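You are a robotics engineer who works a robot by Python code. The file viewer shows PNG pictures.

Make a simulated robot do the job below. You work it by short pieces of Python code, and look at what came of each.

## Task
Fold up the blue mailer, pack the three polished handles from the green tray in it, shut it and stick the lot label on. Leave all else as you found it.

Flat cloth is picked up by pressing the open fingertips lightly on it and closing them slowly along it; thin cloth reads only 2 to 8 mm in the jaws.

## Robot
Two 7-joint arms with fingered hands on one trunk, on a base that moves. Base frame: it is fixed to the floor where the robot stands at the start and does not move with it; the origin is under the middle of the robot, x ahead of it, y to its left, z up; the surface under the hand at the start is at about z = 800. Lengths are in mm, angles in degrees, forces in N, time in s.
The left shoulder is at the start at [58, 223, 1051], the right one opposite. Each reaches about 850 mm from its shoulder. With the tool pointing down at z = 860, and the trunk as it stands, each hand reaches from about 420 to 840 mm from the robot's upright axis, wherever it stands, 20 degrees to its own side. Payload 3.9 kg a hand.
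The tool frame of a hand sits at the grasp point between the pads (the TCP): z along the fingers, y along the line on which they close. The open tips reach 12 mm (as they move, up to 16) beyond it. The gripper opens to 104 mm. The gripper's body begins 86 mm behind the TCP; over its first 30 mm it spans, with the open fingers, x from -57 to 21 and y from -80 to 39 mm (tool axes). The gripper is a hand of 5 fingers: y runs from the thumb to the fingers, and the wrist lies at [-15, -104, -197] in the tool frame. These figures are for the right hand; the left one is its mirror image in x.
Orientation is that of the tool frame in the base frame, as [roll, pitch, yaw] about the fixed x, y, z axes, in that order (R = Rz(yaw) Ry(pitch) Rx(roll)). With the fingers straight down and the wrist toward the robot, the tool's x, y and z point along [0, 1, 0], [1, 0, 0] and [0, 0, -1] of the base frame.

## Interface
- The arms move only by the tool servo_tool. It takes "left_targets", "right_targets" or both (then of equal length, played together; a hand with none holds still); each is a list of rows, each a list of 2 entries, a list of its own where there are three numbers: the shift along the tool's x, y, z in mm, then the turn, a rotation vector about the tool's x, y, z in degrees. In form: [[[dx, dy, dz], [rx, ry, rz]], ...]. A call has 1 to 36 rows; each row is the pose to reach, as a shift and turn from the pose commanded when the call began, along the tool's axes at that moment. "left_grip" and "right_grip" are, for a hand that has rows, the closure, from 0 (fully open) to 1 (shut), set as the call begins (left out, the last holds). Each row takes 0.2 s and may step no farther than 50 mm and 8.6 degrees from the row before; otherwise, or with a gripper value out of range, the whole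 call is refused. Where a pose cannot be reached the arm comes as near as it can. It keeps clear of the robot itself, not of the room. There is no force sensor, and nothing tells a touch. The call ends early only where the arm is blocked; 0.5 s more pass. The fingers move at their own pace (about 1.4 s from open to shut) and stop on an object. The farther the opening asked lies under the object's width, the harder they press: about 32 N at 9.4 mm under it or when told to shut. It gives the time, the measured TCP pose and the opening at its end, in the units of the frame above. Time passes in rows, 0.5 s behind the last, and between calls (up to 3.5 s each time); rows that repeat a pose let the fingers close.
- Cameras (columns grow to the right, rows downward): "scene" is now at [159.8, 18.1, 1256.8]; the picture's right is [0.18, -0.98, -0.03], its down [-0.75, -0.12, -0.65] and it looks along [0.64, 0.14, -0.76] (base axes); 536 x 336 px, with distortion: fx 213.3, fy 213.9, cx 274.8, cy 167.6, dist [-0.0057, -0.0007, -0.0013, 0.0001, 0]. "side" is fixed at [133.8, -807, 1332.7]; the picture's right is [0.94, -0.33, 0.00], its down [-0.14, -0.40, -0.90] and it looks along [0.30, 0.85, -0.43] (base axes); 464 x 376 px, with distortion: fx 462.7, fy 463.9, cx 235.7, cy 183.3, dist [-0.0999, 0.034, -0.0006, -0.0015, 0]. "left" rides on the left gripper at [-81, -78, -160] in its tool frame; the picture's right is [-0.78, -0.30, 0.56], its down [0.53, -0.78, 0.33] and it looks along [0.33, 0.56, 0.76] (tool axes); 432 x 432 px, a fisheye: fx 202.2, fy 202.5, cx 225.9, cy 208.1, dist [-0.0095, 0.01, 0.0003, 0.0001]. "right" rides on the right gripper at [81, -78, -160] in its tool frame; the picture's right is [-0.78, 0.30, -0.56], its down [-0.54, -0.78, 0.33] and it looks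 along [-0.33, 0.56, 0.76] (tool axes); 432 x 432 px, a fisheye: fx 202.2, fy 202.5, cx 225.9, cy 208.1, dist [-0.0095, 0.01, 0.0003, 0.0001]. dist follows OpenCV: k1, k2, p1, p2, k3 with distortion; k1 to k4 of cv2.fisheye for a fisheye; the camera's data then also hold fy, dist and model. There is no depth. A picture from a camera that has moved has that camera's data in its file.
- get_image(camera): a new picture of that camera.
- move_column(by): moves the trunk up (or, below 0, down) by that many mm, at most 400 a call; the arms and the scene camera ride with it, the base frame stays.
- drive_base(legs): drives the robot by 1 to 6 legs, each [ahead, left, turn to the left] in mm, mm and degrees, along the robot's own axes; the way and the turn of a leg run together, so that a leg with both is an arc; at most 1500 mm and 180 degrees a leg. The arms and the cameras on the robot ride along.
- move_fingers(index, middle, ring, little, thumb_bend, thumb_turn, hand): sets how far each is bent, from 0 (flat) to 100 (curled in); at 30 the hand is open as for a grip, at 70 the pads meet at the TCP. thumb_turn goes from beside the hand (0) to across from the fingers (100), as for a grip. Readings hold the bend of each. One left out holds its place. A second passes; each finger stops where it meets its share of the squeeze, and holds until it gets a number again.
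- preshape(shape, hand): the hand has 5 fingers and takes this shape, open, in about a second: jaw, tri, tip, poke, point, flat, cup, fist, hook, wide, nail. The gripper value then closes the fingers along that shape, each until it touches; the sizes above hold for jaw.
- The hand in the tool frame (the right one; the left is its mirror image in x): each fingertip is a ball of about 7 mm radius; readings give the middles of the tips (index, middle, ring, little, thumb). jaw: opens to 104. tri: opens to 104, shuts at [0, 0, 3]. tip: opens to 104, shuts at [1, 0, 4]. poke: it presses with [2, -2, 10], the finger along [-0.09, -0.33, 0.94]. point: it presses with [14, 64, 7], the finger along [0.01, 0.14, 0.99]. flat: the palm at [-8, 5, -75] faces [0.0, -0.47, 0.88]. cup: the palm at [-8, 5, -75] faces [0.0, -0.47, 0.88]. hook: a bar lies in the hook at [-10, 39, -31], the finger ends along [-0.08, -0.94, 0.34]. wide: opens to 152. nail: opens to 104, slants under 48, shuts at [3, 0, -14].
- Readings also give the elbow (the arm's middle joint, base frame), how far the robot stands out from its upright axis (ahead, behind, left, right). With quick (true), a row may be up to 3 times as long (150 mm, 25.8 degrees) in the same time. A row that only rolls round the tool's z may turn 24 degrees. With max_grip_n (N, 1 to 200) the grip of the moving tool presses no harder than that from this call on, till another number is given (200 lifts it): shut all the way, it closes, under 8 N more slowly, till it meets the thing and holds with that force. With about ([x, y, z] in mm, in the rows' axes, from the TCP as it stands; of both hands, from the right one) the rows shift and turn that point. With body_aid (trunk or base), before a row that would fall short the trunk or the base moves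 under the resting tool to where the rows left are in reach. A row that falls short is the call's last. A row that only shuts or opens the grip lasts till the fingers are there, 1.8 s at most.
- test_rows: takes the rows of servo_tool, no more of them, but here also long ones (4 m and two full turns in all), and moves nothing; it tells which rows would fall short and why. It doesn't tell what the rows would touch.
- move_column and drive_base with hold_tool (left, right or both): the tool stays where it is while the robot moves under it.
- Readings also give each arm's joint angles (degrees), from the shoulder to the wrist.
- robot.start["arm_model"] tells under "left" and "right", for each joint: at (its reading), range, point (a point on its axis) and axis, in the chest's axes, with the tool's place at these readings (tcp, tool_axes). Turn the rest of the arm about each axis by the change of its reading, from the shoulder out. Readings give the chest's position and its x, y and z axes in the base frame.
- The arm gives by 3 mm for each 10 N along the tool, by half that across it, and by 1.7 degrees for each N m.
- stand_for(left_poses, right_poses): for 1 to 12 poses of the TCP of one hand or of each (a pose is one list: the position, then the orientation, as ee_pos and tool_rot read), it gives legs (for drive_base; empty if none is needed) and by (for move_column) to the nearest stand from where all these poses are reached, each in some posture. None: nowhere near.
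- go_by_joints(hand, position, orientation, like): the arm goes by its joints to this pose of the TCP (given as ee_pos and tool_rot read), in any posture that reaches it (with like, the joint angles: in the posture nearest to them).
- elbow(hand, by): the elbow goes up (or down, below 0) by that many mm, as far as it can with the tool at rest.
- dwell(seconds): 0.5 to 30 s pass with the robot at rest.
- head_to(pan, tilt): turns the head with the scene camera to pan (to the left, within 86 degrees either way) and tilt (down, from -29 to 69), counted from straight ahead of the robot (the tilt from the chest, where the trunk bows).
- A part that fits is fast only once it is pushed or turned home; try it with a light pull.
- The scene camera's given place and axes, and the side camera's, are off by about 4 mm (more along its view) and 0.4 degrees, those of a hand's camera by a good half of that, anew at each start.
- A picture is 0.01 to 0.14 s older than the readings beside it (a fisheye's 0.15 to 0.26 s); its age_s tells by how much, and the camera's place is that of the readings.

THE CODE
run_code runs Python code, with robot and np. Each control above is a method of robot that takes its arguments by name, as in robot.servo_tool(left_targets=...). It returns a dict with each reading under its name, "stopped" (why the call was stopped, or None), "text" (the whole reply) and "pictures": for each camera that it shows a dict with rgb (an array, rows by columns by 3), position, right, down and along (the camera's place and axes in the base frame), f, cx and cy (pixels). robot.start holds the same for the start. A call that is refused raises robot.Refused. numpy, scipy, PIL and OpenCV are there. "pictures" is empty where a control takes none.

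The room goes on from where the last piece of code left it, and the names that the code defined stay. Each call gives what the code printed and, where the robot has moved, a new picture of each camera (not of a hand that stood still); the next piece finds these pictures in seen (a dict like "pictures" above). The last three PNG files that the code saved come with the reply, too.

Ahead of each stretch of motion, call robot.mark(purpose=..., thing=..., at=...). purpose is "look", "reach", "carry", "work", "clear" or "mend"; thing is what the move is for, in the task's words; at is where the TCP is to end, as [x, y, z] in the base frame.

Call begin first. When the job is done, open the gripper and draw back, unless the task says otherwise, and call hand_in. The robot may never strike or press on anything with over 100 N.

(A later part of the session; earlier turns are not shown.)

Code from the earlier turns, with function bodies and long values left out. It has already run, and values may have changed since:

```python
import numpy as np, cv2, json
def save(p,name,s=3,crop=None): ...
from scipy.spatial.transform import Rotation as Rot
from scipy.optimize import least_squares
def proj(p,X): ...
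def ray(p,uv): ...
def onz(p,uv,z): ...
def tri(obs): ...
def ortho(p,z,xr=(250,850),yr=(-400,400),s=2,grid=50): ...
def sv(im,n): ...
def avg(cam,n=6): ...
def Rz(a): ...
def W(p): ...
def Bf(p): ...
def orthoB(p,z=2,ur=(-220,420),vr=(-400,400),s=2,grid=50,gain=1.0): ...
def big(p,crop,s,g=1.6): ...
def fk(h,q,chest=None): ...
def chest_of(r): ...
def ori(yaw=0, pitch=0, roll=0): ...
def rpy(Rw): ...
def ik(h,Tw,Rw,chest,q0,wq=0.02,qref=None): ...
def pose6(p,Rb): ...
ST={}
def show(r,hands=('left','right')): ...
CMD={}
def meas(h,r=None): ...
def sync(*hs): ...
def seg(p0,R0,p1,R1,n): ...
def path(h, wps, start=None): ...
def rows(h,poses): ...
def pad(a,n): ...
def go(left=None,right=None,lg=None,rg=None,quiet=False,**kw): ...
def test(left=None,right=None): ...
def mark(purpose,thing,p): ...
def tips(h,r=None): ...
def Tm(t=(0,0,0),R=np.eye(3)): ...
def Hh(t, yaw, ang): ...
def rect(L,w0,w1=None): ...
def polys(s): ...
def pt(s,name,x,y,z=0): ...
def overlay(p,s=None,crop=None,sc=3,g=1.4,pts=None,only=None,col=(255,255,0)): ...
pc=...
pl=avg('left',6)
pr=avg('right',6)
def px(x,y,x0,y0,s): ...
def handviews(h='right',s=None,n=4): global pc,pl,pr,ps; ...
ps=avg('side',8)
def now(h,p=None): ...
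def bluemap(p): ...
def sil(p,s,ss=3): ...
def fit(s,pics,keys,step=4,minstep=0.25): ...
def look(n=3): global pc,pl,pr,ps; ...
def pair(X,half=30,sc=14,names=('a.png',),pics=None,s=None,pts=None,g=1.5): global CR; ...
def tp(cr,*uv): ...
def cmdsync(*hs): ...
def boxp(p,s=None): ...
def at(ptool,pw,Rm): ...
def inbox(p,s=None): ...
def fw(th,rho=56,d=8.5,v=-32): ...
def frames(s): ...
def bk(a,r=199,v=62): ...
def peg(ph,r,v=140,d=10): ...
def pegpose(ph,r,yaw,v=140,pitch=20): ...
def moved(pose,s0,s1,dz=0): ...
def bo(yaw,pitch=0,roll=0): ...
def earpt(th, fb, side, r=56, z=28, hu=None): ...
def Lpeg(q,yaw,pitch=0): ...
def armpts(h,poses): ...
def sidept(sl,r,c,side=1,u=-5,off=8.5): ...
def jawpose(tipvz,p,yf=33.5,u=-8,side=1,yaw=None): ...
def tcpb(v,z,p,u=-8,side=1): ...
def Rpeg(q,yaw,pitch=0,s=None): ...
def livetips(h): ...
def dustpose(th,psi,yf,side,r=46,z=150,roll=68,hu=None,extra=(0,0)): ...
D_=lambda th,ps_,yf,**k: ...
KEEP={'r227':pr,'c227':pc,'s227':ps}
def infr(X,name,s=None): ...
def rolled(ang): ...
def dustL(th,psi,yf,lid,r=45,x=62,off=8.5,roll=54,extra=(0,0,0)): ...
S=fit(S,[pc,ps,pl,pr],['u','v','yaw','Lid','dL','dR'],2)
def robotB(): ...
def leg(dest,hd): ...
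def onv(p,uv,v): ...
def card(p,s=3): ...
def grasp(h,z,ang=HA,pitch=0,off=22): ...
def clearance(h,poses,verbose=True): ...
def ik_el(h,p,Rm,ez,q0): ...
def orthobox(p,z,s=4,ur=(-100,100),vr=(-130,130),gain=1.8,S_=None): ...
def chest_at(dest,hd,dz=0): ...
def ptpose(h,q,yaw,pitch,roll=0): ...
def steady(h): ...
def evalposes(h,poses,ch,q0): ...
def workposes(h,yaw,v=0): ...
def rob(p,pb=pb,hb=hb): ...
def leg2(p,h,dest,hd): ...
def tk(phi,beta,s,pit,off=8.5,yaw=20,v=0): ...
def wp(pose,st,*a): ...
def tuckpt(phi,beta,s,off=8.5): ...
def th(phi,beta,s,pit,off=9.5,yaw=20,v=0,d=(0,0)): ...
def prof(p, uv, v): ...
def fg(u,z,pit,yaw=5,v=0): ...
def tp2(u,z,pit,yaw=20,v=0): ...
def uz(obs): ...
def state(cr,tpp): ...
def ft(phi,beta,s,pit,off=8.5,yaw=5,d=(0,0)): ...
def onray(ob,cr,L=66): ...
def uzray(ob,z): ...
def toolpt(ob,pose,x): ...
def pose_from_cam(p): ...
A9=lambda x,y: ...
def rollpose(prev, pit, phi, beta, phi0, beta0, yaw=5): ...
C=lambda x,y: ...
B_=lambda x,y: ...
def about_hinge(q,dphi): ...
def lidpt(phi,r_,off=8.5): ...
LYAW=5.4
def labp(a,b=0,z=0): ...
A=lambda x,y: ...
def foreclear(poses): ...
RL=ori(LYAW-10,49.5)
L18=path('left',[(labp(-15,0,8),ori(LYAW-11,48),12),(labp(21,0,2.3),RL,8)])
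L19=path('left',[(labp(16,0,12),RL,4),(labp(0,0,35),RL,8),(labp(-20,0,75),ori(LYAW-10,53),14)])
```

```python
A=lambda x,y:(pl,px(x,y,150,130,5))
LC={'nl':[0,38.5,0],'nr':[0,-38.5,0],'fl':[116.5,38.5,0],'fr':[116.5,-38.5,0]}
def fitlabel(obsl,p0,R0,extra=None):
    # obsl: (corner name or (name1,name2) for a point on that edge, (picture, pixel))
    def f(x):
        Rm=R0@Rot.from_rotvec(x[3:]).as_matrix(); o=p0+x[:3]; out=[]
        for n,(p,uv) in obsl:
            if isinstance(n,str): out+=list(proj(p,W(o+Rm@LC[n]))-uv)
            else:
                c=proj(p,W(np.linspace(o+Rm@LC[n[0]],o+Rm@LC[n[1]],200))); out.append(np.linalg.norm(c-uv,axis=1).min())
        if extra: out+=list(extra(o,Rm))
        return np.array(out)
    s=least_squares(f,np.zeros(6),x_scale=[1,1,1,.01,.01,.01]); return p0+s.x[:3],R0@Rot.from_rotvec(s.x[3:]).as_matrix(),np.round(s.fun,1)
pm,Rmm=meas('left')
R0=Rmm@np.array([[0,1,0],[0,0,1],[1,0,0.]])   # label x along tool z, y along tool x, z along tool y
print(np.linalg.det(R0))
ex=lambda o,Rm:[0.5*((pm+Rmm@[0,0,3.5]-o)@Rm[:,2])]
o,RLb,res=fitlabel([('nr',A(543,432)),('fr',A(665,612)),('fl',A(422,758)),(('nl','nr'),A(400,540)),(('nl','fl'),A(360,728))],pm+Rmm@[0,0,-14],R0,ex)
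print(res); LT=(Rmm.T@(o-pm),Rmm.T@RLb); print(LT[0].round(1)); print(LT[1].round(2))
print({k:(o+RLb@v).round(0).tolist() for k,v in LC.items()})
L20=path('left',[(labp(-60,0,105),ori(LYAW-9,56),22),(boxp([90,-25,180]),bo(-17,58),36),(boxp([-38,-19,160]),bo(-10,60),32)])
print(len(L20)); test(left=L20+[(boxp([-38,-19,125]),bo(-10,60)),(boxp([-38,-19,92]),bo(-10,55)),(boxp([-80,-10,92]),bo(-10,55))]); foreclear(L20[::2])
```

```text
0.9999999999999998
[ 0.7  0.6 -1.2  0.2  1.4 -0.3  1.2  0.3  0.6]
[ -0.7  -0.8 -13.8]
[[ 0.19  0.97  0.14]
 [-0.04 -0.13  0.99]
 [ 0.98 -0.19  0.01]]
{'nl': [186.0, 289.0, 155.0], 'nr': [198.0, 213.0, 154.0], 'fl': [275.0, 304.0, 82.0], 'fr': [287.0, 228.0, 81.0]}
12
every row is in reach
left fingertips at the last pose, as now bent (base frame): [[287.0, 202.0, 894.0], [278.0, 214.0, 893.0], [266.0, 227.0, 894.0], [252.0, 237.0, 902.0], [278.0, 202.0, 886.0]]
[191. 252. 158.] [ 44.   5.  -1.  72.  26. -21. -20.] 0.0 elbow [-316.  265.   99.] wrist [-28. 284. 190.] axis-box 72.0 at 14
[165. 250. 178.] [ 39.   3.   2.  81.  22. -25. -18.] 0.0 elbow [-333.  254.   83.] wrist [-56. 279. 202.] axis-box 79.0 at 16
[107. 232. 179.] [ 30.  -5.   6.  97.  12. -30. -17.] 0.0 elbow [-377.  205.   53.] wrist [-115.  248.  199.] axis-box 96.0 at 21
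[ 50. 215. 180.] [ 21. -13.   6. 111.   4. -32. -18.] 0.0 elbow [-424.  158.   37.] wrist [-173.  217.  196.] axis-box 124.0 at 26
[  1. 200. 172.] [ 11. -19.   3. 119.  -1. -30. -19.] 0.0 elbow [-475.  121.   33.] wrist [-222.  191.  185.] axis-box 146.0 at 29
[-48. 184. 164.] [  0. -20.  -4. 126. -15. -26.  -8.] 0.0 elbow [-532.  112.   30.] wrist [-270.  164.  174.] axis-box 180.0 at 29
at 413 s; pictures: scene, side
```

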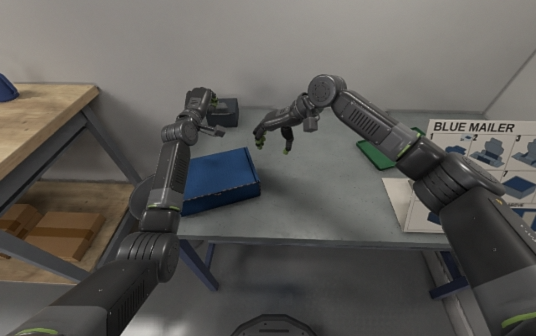

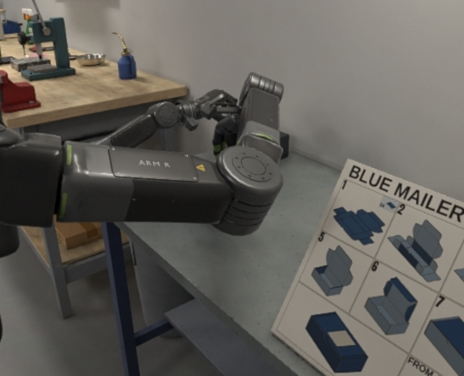

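```python
r=go(left=L20)
look(4); KEEP['l416']=pl; KEEP['r416']=pr; KEEP['c416']=pc
print(livetips('left').round(1),ST['left_bend'])
sv(big(pl,(150,130,432,412),3.6,1.4),'a.png'); sv(big(pr,(60,60,260,260),5,1.4),'b.png'); sv(big(pc,(150,120,280,230),8,1.3),'c.png')
```

```text
{'stopped': None, 'clock': 415.9, 'robot x, y, heading': [-94.5, -90.0, 20.3], 'chest position': [-101.8, -94.3, 1140.1], 'head pan, tilt': [0.0, 44.0]}
left B [-73.8 176.  159. ] z [ 0.85  0.15 -0.5 ] y [0.49 0.09 0.87] gap 0.4 jaw q [  1   4 -22 129 -50 -40  42] elbow [-539  239    9]
   left meas-cmd [-1.8 -0.4 -1. ] rot [-0.2 -0.1 -0.1]
[[-67.3 171.4 162. ]
 [-71.7 187.4 161. ]
 [-78.2 203.2 162. ]
 [-89.8 216.3 168. ]
 [-74.7 174.8 154. ]] [71.0, 71.0, 72.0, 72.0, 69.0, 100.0]
at 416 s; pictures: scene, left, side, a.png, b.png, c.png
```

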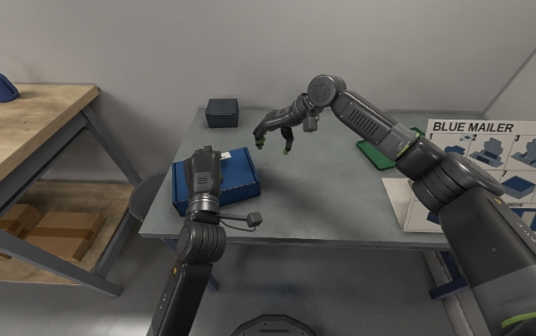

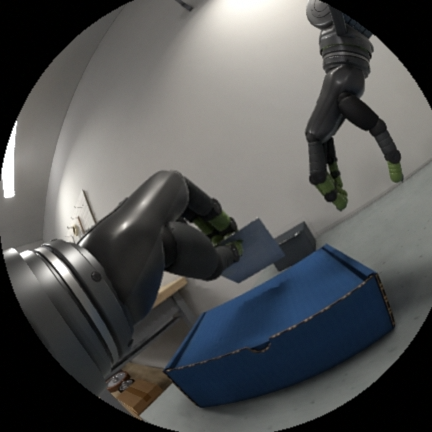

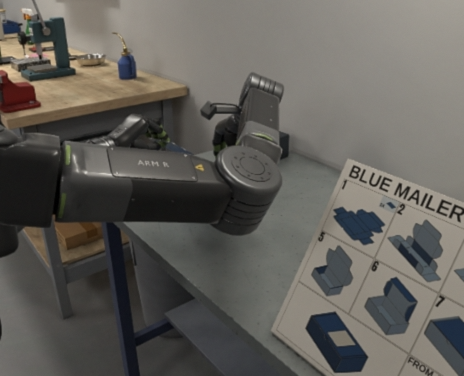

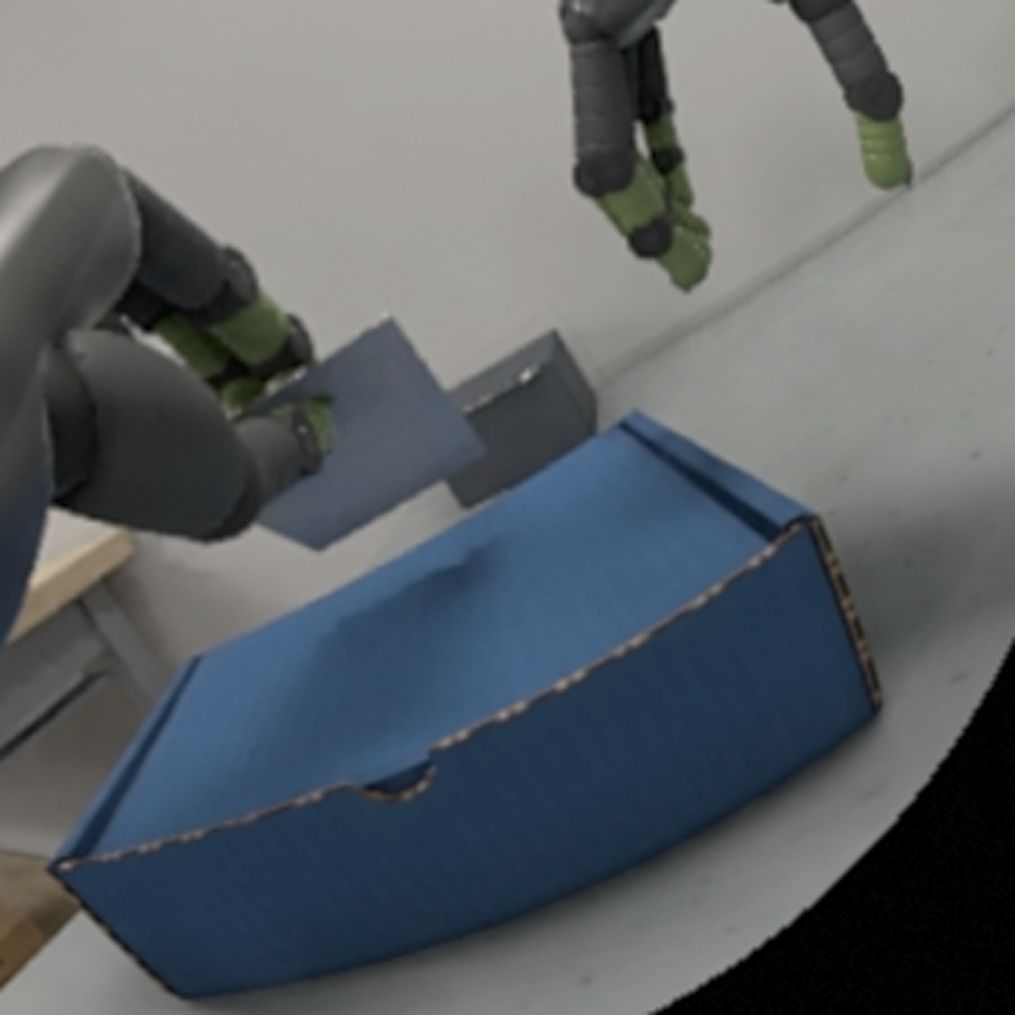

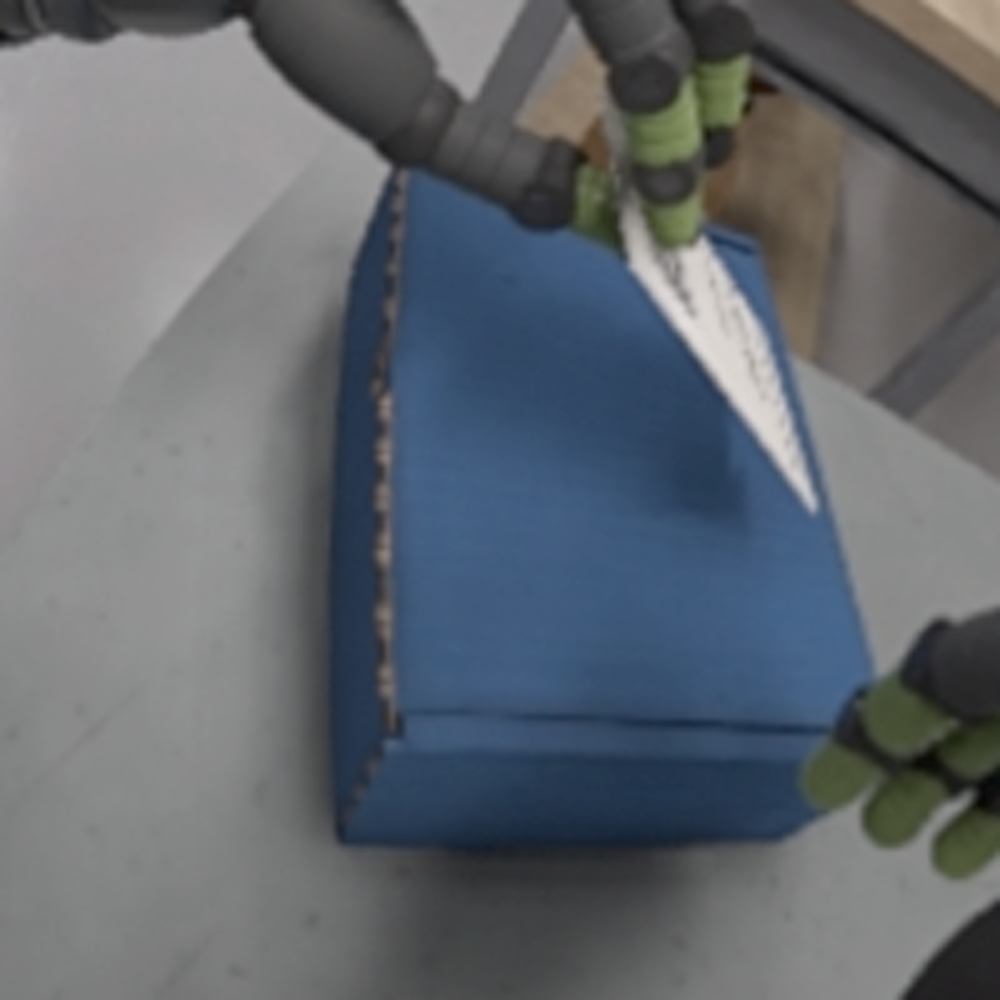

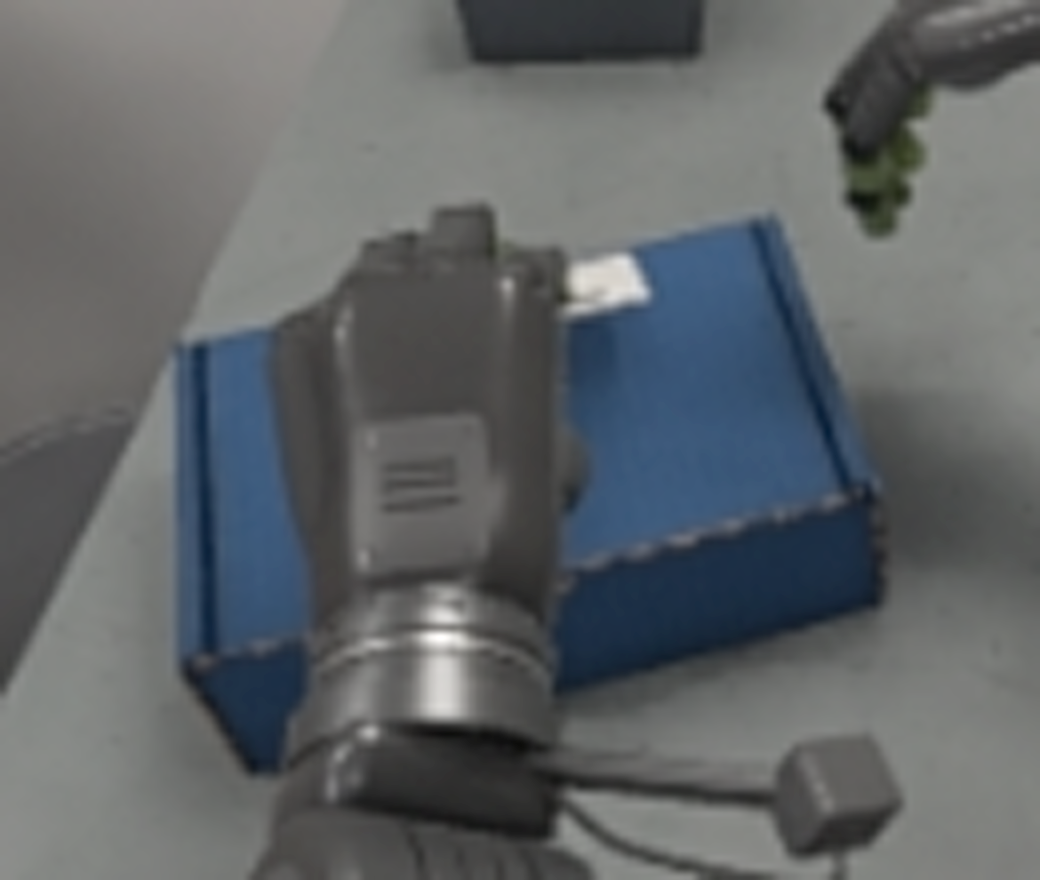

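```python
A=lambda x,y:(pl,px(x,y,150,130,3.6)); B_=lambda x,y:(pr,px(x,y,60,60,5)); C=lambda x,y:(pc,px(x,y,150,120,8))
for n,ob in {'FR top':[A(818,517),B_(388,742),C(878,487)],'FL top':[A(50,868),B_(398,160),C(183,668)],'BR top':[A(636,409),C(772,214)],'FR bot':[A(880,708),B_(340,843),C(882,602)],'lab fr':[A(487,455),B_(817,516),C(634,253)],'lab nr':[A(390,315),B_(630,262),C(651,301)],'lab fl':[A(318,550),B_(706,232)]}.items():
    X,res=tri(ob); print(n,inbox(Bf(X)).round(1),np.array(res).tolist())
pm,Rmm=meas('left'); ex=lambda o,Rm:[0.5*((pm+Rmm@[0,0,3.5]-o)@Rm[:,2])]
o,RLb,res=fitlabel([('nr',A(390,315)),('fr',A(487,455)),('fl',A(318,550)),(('nl','nr'),A(280,396)),(('nl','fl'),A(270,526)),('fr',B_(817,516)),('nr',B_(630,262)),(('fl','fr'),B_(730,285)),(('nl','nr'),B_(612,130)),('fr',C(634,253)),('nr',C(651,301))],pm+Rmm@LT[0],Rmm@LT[1],ex)
print(res); LT=(Rmm.T@(o-pm),Rmm.T@RLb); print(LT[0].round(1)); print(LT[1].round(2))
print({k:inbox(o+RLb@v).round(1).tolist() for k,v in LC.items()})
Rb=Rz(-S['yaw'])@RLb; print('yaw,pitch,roll in box',Rot.from_matrix(Rb).as_euler('ZYX',degrees=True).round(1))
```

```text
FR top [ -75.8 -119.4   70.2] [[-0.5, -0.0], [0.1, -0.0], [0.2, 0.1]]
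FL top [-78.2 116.9  66.4] [[2.4, 2.5], [1.9, -2.7], [0.8, 0.4]]
BR top [  75.1 -115.7   71.8] [[-0.9, 0.5], [0.5, -0.0]]
FR bot [ -74.5 -118.3   -1.6] [[-0.3, 0.6], [0.3, -0.5], [0.4, -0.0]]
lab fr [ 39.6 -54.9 100. ] [[0.4, -0.3], [-0.4, 0.1], [-0.3, -0.1]]
lab nr [-53.8 -56.2 165. ] [[0.1, 1.1], [-1.0, -0.2], [0.1, -0.7]]
lab fl [ -4.1  11.8 121.5] [[-8.3, -4.5], [-3.2, 6.9]]
[ 1.2 -0.9 -1.   1.  -2.6  1.9  3.5  3.  -0.4 -0.8 -1.   0.1  9.9  1.9
 -1.1 -0.   0.8 -0.9  1.7]
[ -3.7  -1.4 -17.7]
[[ 0.19  0.98  0.11]
 [-0.1  -0.09  0.99]
 [ 0.98 -0.2   0.08]]
{'nl': [-58.0, 18.9, 167.3], 'nr': [-54.4, -58.0, 165.9], 'fl': [37.3, 24.6, 100.6], 'fr': [40.9, -52.3, 99.1]}
yaw,pitch,roll in box [ 3.4 35.   1.3]
at 416 s; pictures: none, as the robot has not moved
```

```python
o,RLb,res=fitlabel([('nr',A(390,315)),('fr',A(487,455)),('fl',A(318,550)),(('nl','nr'),A(300,380)),('fr',B_(817,516)),('nr',B_(630,262)),('fr',C(634,253)),('nr',C(651,301))],o,RLb,ex)
print(res); LT=(Rmm.T@(o-pm),Rmm.T@RLb)
cs={k:inbox(o+RLb@v) for k,v in LC.items()}; print({k:v.round(1).tolist() for k,v in cs.items()})
print('ypr',Rot.from_matrix(Rz(-S['yaw'])@RLb).as_euler('ZYX',degrees=True).round(1))
far=(cs['fl']+cs['fr'])/2; near=(cs['nl']+cs['nr'])/2; pin=inbox(pm+Rmm@[0,0,3.5]); print(far,near,pin,np.linalg.norm((far-pin)[[0,2]]))
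tgt=np.array([57.5,-18.5,73.3]); sh=tgt-far; print('shift',sh)
Lp=np.linalg.norm((far-pin)[[0,2]]); a0=np.degrees(np.arctan2((pin-far)[2],(far-pin)[0])); print(a0)
pc0,Rc0=CMD['left']
def laypose(a,dz=0):
    q=np.array([tgt[0]-Lp*np.cos(np.radians(a)),pin[1]+sh[1],tgt[2]+Lp*np.sin(np.radians(a))+dz]); return pc0+Rz(S['yaw'])@(q-pin),Rc0
L21=path('left',[wp(laypose(a0,10),12),wp(laypose(a0,0),5),wp(laypose(28),6),wp(laypose(21),6),wp(laypose(14.5),6)])
IR=np.array([6.2,37.1,3.7])
def ri(u,v,z,yaw=58,pit=-4):
    Rm=bo(yaw,pit); return at(IR,boxp([u,v,z]),Rm),Rm
R21=path('right',[wp(ri(40,-70,120),18),wp(ri(45,-17,100),14)])
print(len(L21),len(R21),inbox(L21[-1][0]).round(1)); test(left=L21,right=R21+[ri(45,-17,79)])
```

```text
[ 0.2  0.9  0.5  0.1 -0.5  0.5  1.4  0.8  0.8 -0.3 -0.  -0.5 -0.5  0.1
 -0.9  1.3]
{'nl': [-53.7, 20.7, 166.1], 'nr': [-53.0, -56.3, 165.1], 'fl': [42.0, 22.4, 99.7], 'fr': [42.7, -54.5, 98.7]}
ypr [ 1.1 34.7  0.9]
[ 42.3454907  -16.05449231  99.20686444] [-53.38401617 -17.83456299 165.57660802] [-36.79188839 -19.28130068 157.25530354] 98.144516161726
shift [ 15.1545093   -2.44550769 -25.90686444]
36.26059852779236
11 10 [-38.7 -21.4 100.6]
every row is in reach
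left fingertips at the last pose, as now bent (base frame): [[326.0, 217.0, 902.0], [317.0, 230.0, 902.0], [305.0, 243.0, 902.0], [290.0, 252.0, 909.0], [318.0, 218.0, 895.0]]
right fingertips at the last pose, as now bent (base frame): [[382.0, 274.0, 880.0], [398.0, 277.0, 880.0], [415.0, 278.0, 884.0], [430.0, 283.0, 896.0], [395.0, 200.0, 887.0]]
at 416 s; pictures: scene, side
```

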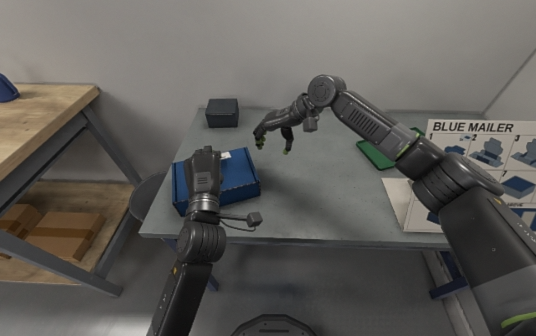

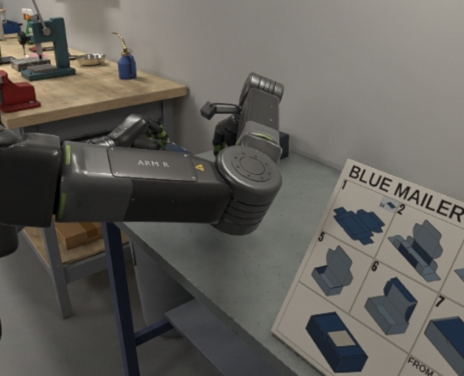

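```python
mark('carry','lot label',L21[-1][0])
r=go(left=L21,right=R21)
look(4); KEEP['l419']=pl; KEEP['r419']=pr; KEEP['c419']=pc
print(np.array([inbox(t) for t in livetips('left')]).round(1),np.array([inbox(t) for t in livetips('right')]).round(1))
sv(big(pl,(150,110,432,392),3.6,1.4),'a.png'); sv(big(pr,(80,110,300,330),4.5,1.4),'b.png'); sv(big(pc,(150,120,280,230),8,1.3),'c.png')
```

```text
{'stopped': None, 'clock': 418.6, 'robot x, y, heading': [-94.5, -89.9, 20.3], 'chest position': [-101.9, -93.2, 1139.8], 'head pan, tilt': [0.0, 44.0]}
left B [-73.4 173.  101.8] z [ 0.85  0.15 -0.5 ] y [0.49 0.09 0.87] gap 0.8 jaw q [  1  14 -29 122 -66 -43  66] elbow [-546  295   16]
right B [  0.9 168.4 107.2] z [-0.02 -0.07 -1.  ] y [ 0.2   0.98 -0.07] gap 60.1 jaw q [ 86  -6 -77  46  90 -64 -28] elbow [-201 -154  296]
   left meas-cmd [-1.5 -0.8  1.2] rot [-0.1 -0.3 -0.1]
   right meas-cmd [-2.8 -1.5  0.9] rot [ 0.1  0.1 -0. ]
[[-37.1 -27.7 102. ]
 [-34.8 -11.7 102. ]
 [-34.1   5.5 103. ]
 [-42.5  22.2 109. ]
 [-41.6 -20.4  94. ]] [[ 43.5 -17.1 101. ]
 [ 58.  -24.6 101. ]
 [ 72.  -34.2 105. ]
 [ 86.9 -39.5 117. ]
 [  8.2 -83.4 108. ]]
at 419 s; pictures: scene, right, left, side, a.png, b.png, c.png
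```

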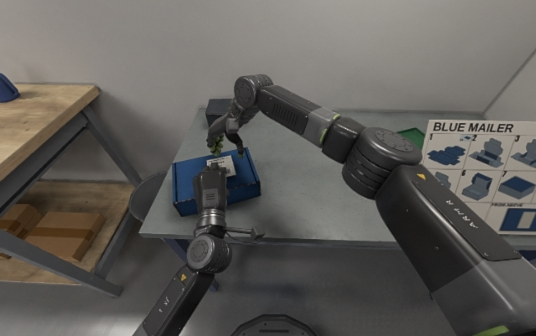

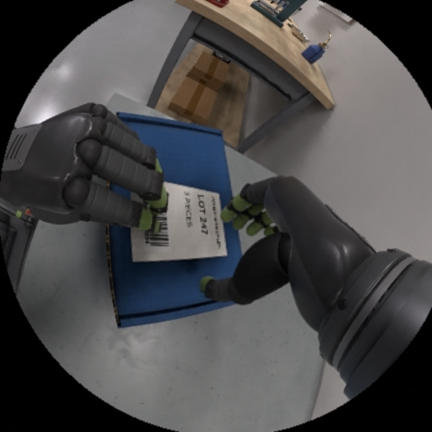

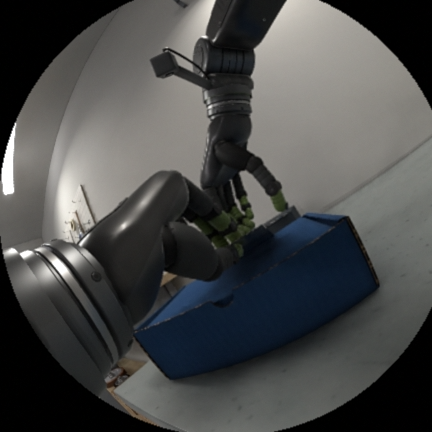

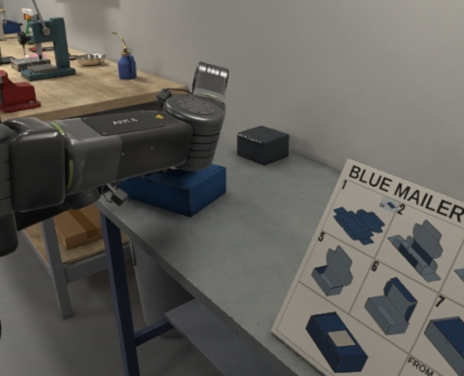

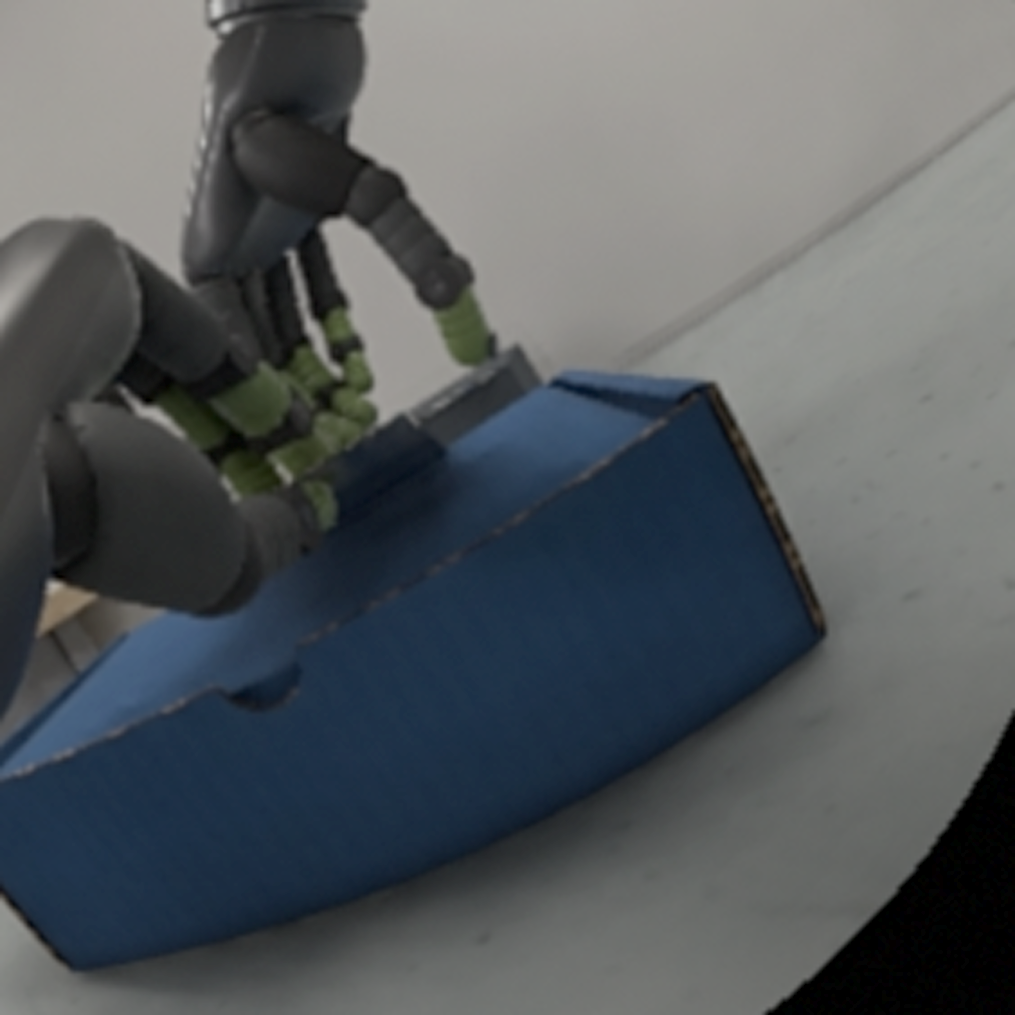

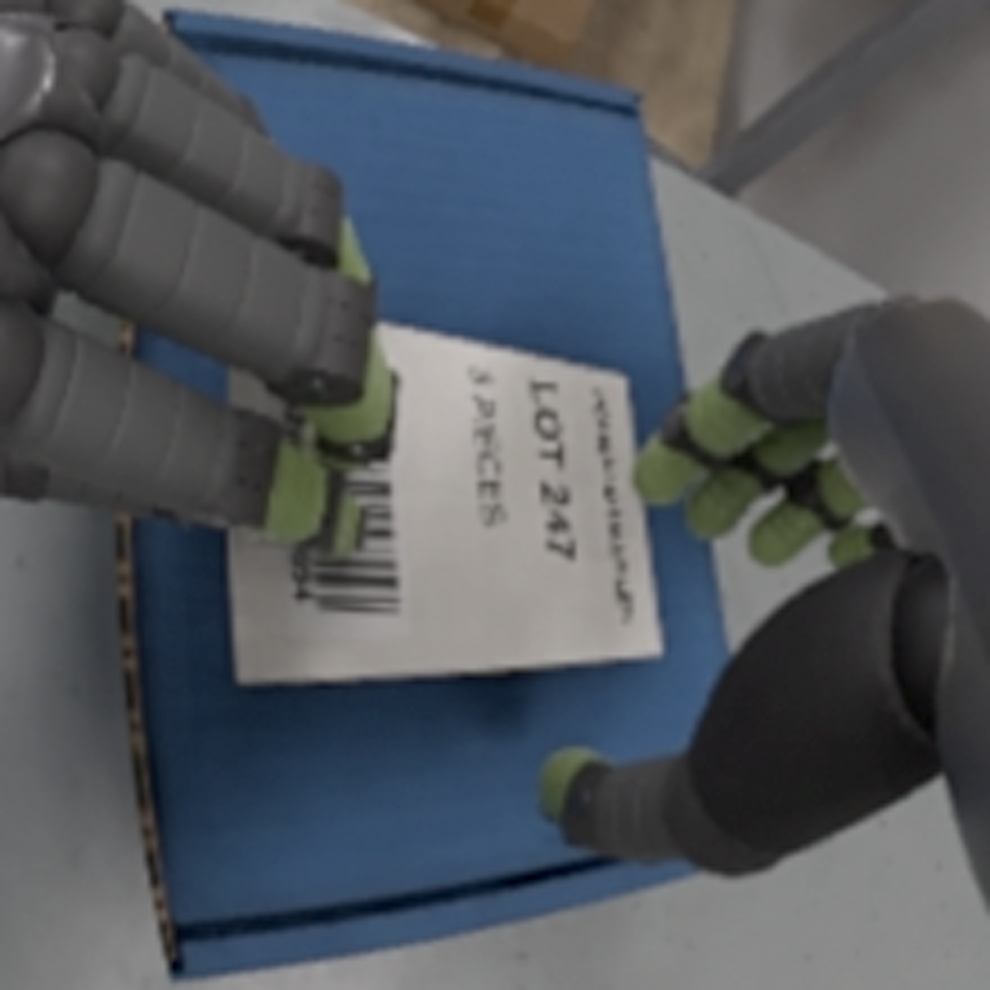

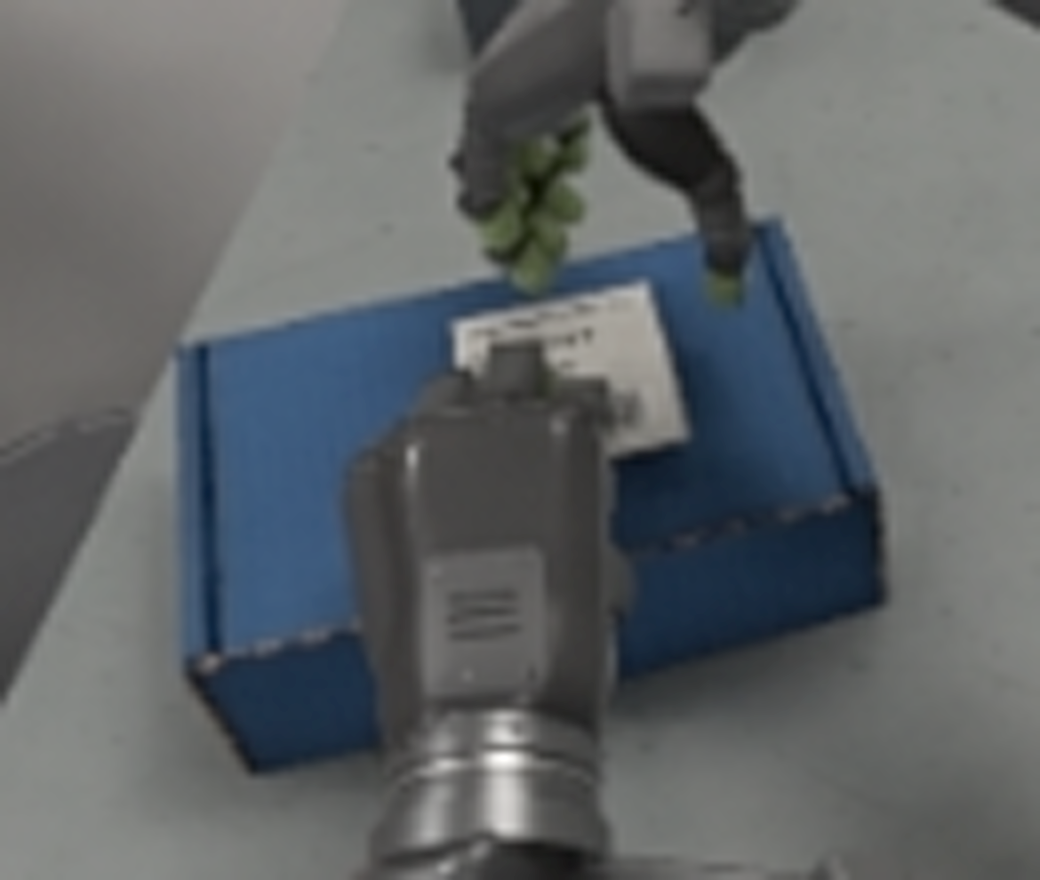

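```python
B_=lambda x,y:(pr,px(x,y,80,110,4.5)); C=lambda x,y:(pc,px(x,y,150,120,8))
for n,ob in {'fl':[B_(626,378),C(452,322)],'fr':[B_(663,654),C(648,281)],'nr':[B_(238,686),C(692,441)],'FR':[B_(177,975),C(878,489)],'FL':[B_(165,12),C(183,666)],'BL':[B_(640,90),C(178,345)]}.items():
    X,res=tri(ob); print(n,inbox(Bf(X)).round(1),np.array(res).tolist(),uzray(ob[0],73 if n in('fl','fr') else 74.5 if n!='nr' else 104))
R22=path('right',[wp(ri(43,-17,88),7),wp(ri(43,-17,80.5),3)])
robot.mark(purpose='work',thing='lot label',at=W(R22[-1][0]).round(0).tolist())
r=go(right=R22)
look(3)
print(np.array([inbox(t) for t in livetips('right')]).round(1),ST['right_bend'])
sv(big(pl,(190,170,330,290),7,1.8),'a.png'); sv(big(pr,(80,110,300,330),4.5,1.4),'b.png')
```

```text
fl [59.5 19.1 65.6] [[0.1, -0.1], [0.1, 0.0]] [54.5 15.9 73. ]
fr [ 61.3 -58.8  63.4] [[0.0, -0.4], [0.1, -0.0]] [ 55.  -59.5  73. ]
nr [-54.5 -59.2  94.2] [[-0.0, -1.0], [0.3, -0.0]] [-55.7 -60.3 104. ]
FR [ -73.7 -119.9   68.3] [[-0.5, -1.4], [0.4, -0.3]] [ -73.5 -119.7   74.5]
FL [-78.8 117.9  69.7] [[0.5, -0.7], [0.3, 0.2]] [-79.1 112.4  74.5]
BL [ 74.2 120.7  71.3] [[-0.4, 0.3], [-0.2, -0.2]] [ 72.7 118.6  74.5]
{'stopped': None, 'clock': 420.0, 'robot x, y, heading': [-94.5, -90.0, 20.3], 'chest position': [-102.4, -93.5, 1140.0], 'head pan, tilt': [0.0, 44.0]}
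right B [  0.4 169.5  91.7] z [-0.01 -0.06 -1.  ] y [ 0.2   0.98 -0.06] gap 59.8 jaw q [ 86  -5 -81  46  93 -61 -29] elbow [-199 -155  294]
   right meas-cmd [-1.4  0.3  4.9] rot [ 0.6 -0.1  0. ]
[[ 41.3 -16.6  82. ]
 [ 55.9 -25.5  82. ]
 [ 70.  -35.2  86. ]
 [ 84.7 -39.1  98. ]
 [  6.8 -83.6  88. ]] [47.0, 46.0, 47.0, 47.0, 47.0, 100.0]
at 420 s; pictures: scene, right, side, a.png, b.png
```

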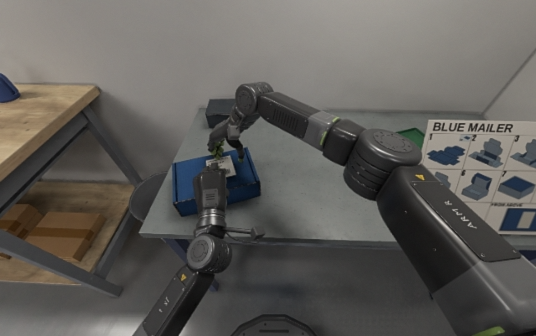

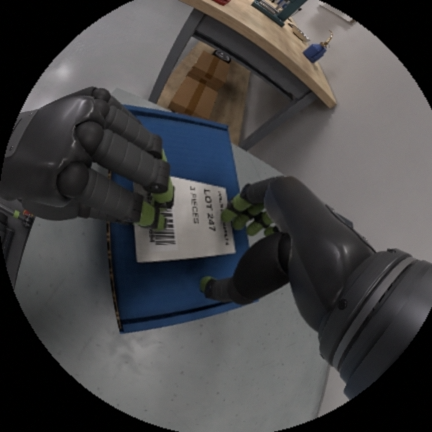

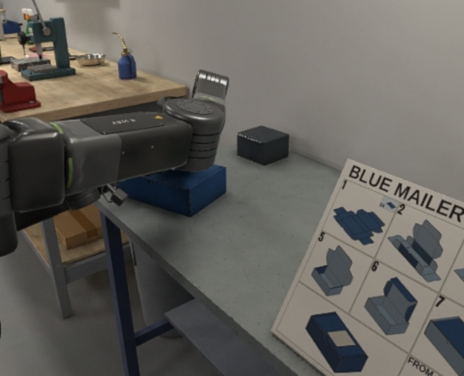

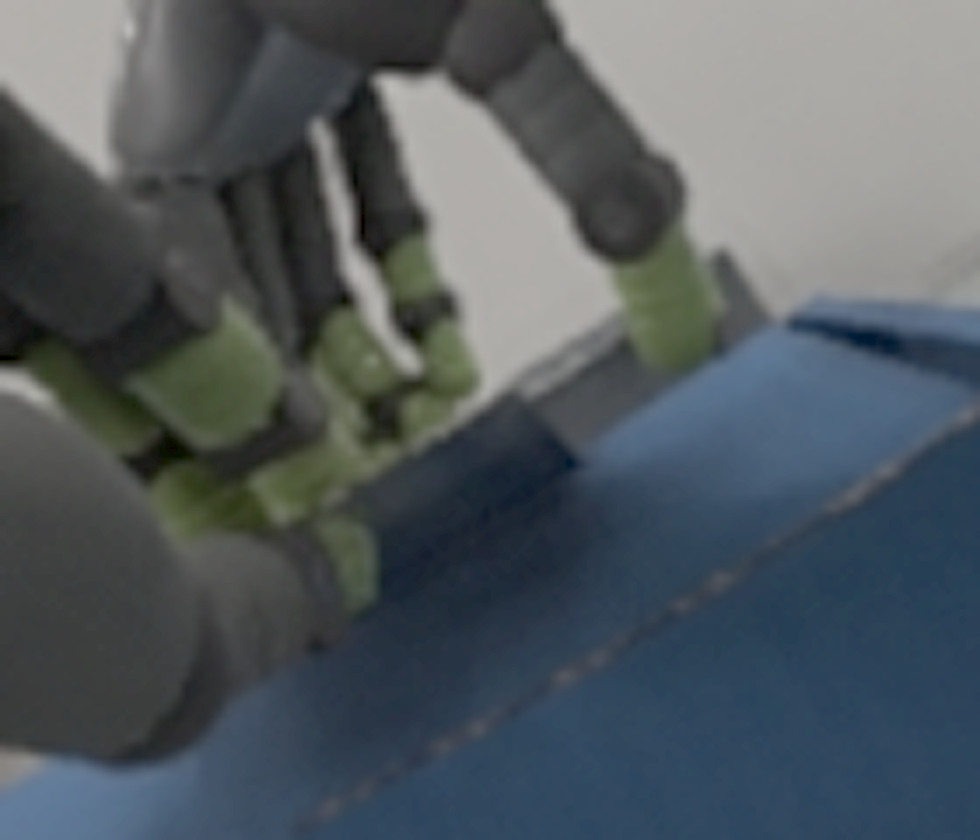

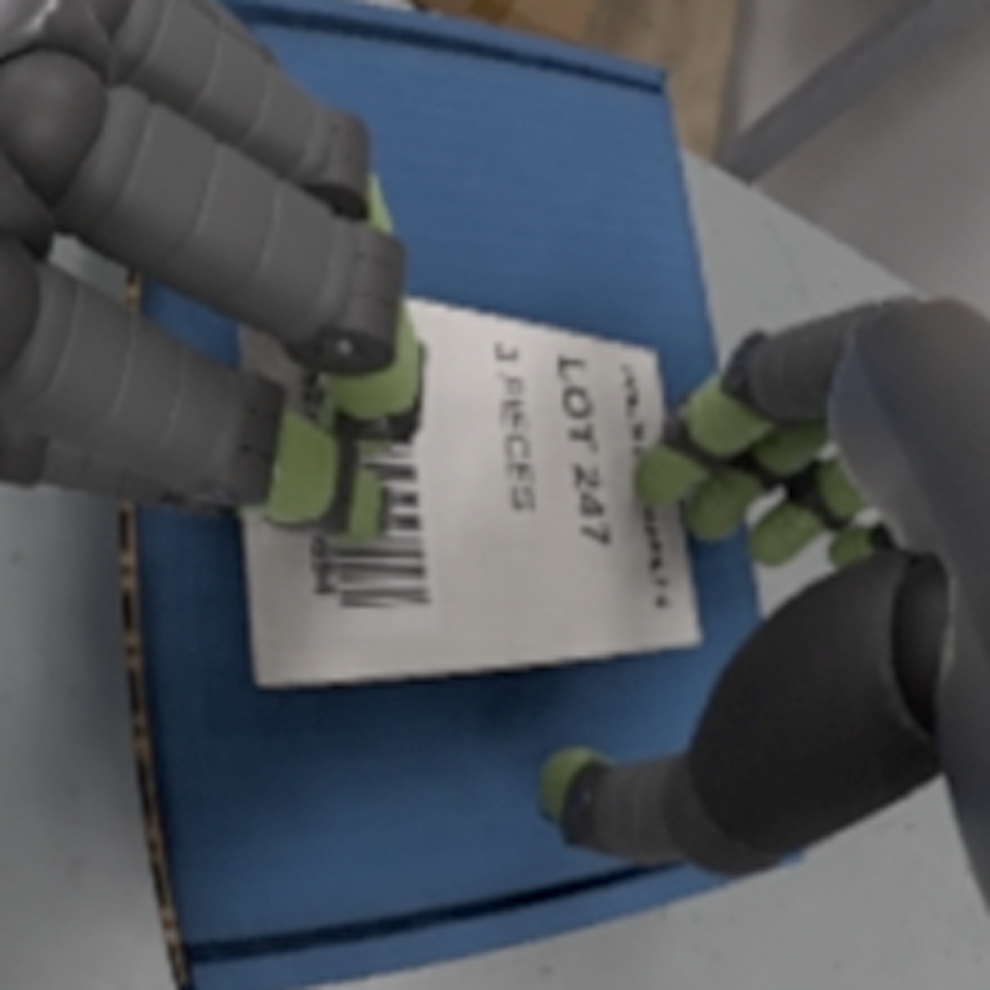

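```python
import inspect
look(1)
print({h:(inbox(CMD[h][0]) if 0 else CMD[h]) for h in CMD})
```

```text
{'left': (array([-71.92234021, 173.80053881, 100.61812081]), array([[-1.80519145e-01,  4.91785735e-01,  8.51797880e-01],
       [ 9.83571471e-01,  9.02595726e-02,  1.56334166e-01],
       [ 7.48595891e-19,  8.66025404e-01, -5.00000000e-01]])), 'right': (array([  1.81229619, 169.20723456,  86.77895216]), array([[-0.97957525,  0.20058811, -0.01402649],
       [ 0.20107792,  0.97718905, -0.06833172],
       [ 0.        , -0.06975647, -0.99756405]]))}
at 420 s; pictures: none, as the robot has not moved
```

```python
look(3)
print(pl['rgb'].shape)
sv(np.hstack([big(pl,(0,0,432,432),2),big(pr,(0,0,432,432),2)]),'a.png')
c=px(pc,boxp([0,-20,75])) if 0 else proj(pc,W(boxp([0,-20,75]))); print(c)
c=np.array(c).ravel().astype(int); sv(big(pc,(c[0]-70,c[1]-55,c[0]+70,c[1]+55),7),'b.png')
c=np.array(proj(ps,W(boxp([0,-20,75])))).ravel().astype(int); sv(big(ps,(c[0]-70,c[1]-55,c[0]+70,c[1]+55),7),'c.png')
for h in('left','right'): print(h,np.round([inbox(t) for t in livetips(h)],1))
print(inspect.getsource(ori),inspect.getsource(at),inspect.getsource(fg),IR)
```

```text
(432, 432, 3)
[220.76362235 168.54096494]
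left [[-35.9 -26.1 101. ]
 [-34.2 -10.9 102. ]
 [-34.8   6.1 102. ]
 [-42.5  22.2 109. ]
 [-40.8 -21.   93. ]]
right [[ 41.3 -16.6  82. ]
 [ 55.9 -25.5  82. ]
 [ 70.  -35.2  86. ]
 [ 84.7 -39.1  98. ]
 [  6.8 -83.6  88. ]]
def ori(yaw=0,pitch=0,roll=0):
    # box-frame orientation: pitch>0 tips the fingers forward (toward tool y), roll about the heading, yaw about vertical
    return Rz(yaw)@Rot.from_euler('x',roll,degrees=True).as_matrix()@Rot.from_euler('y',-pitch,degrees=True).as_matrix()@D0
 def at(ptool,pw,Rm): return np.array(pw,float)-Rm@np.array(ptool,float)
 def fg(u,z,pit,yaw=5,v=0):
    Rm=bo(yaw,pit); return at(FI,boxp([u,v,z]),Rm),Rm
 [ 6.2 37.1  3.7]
at 420 s; pictures: scene, side, a.png, b.png, c.png
```

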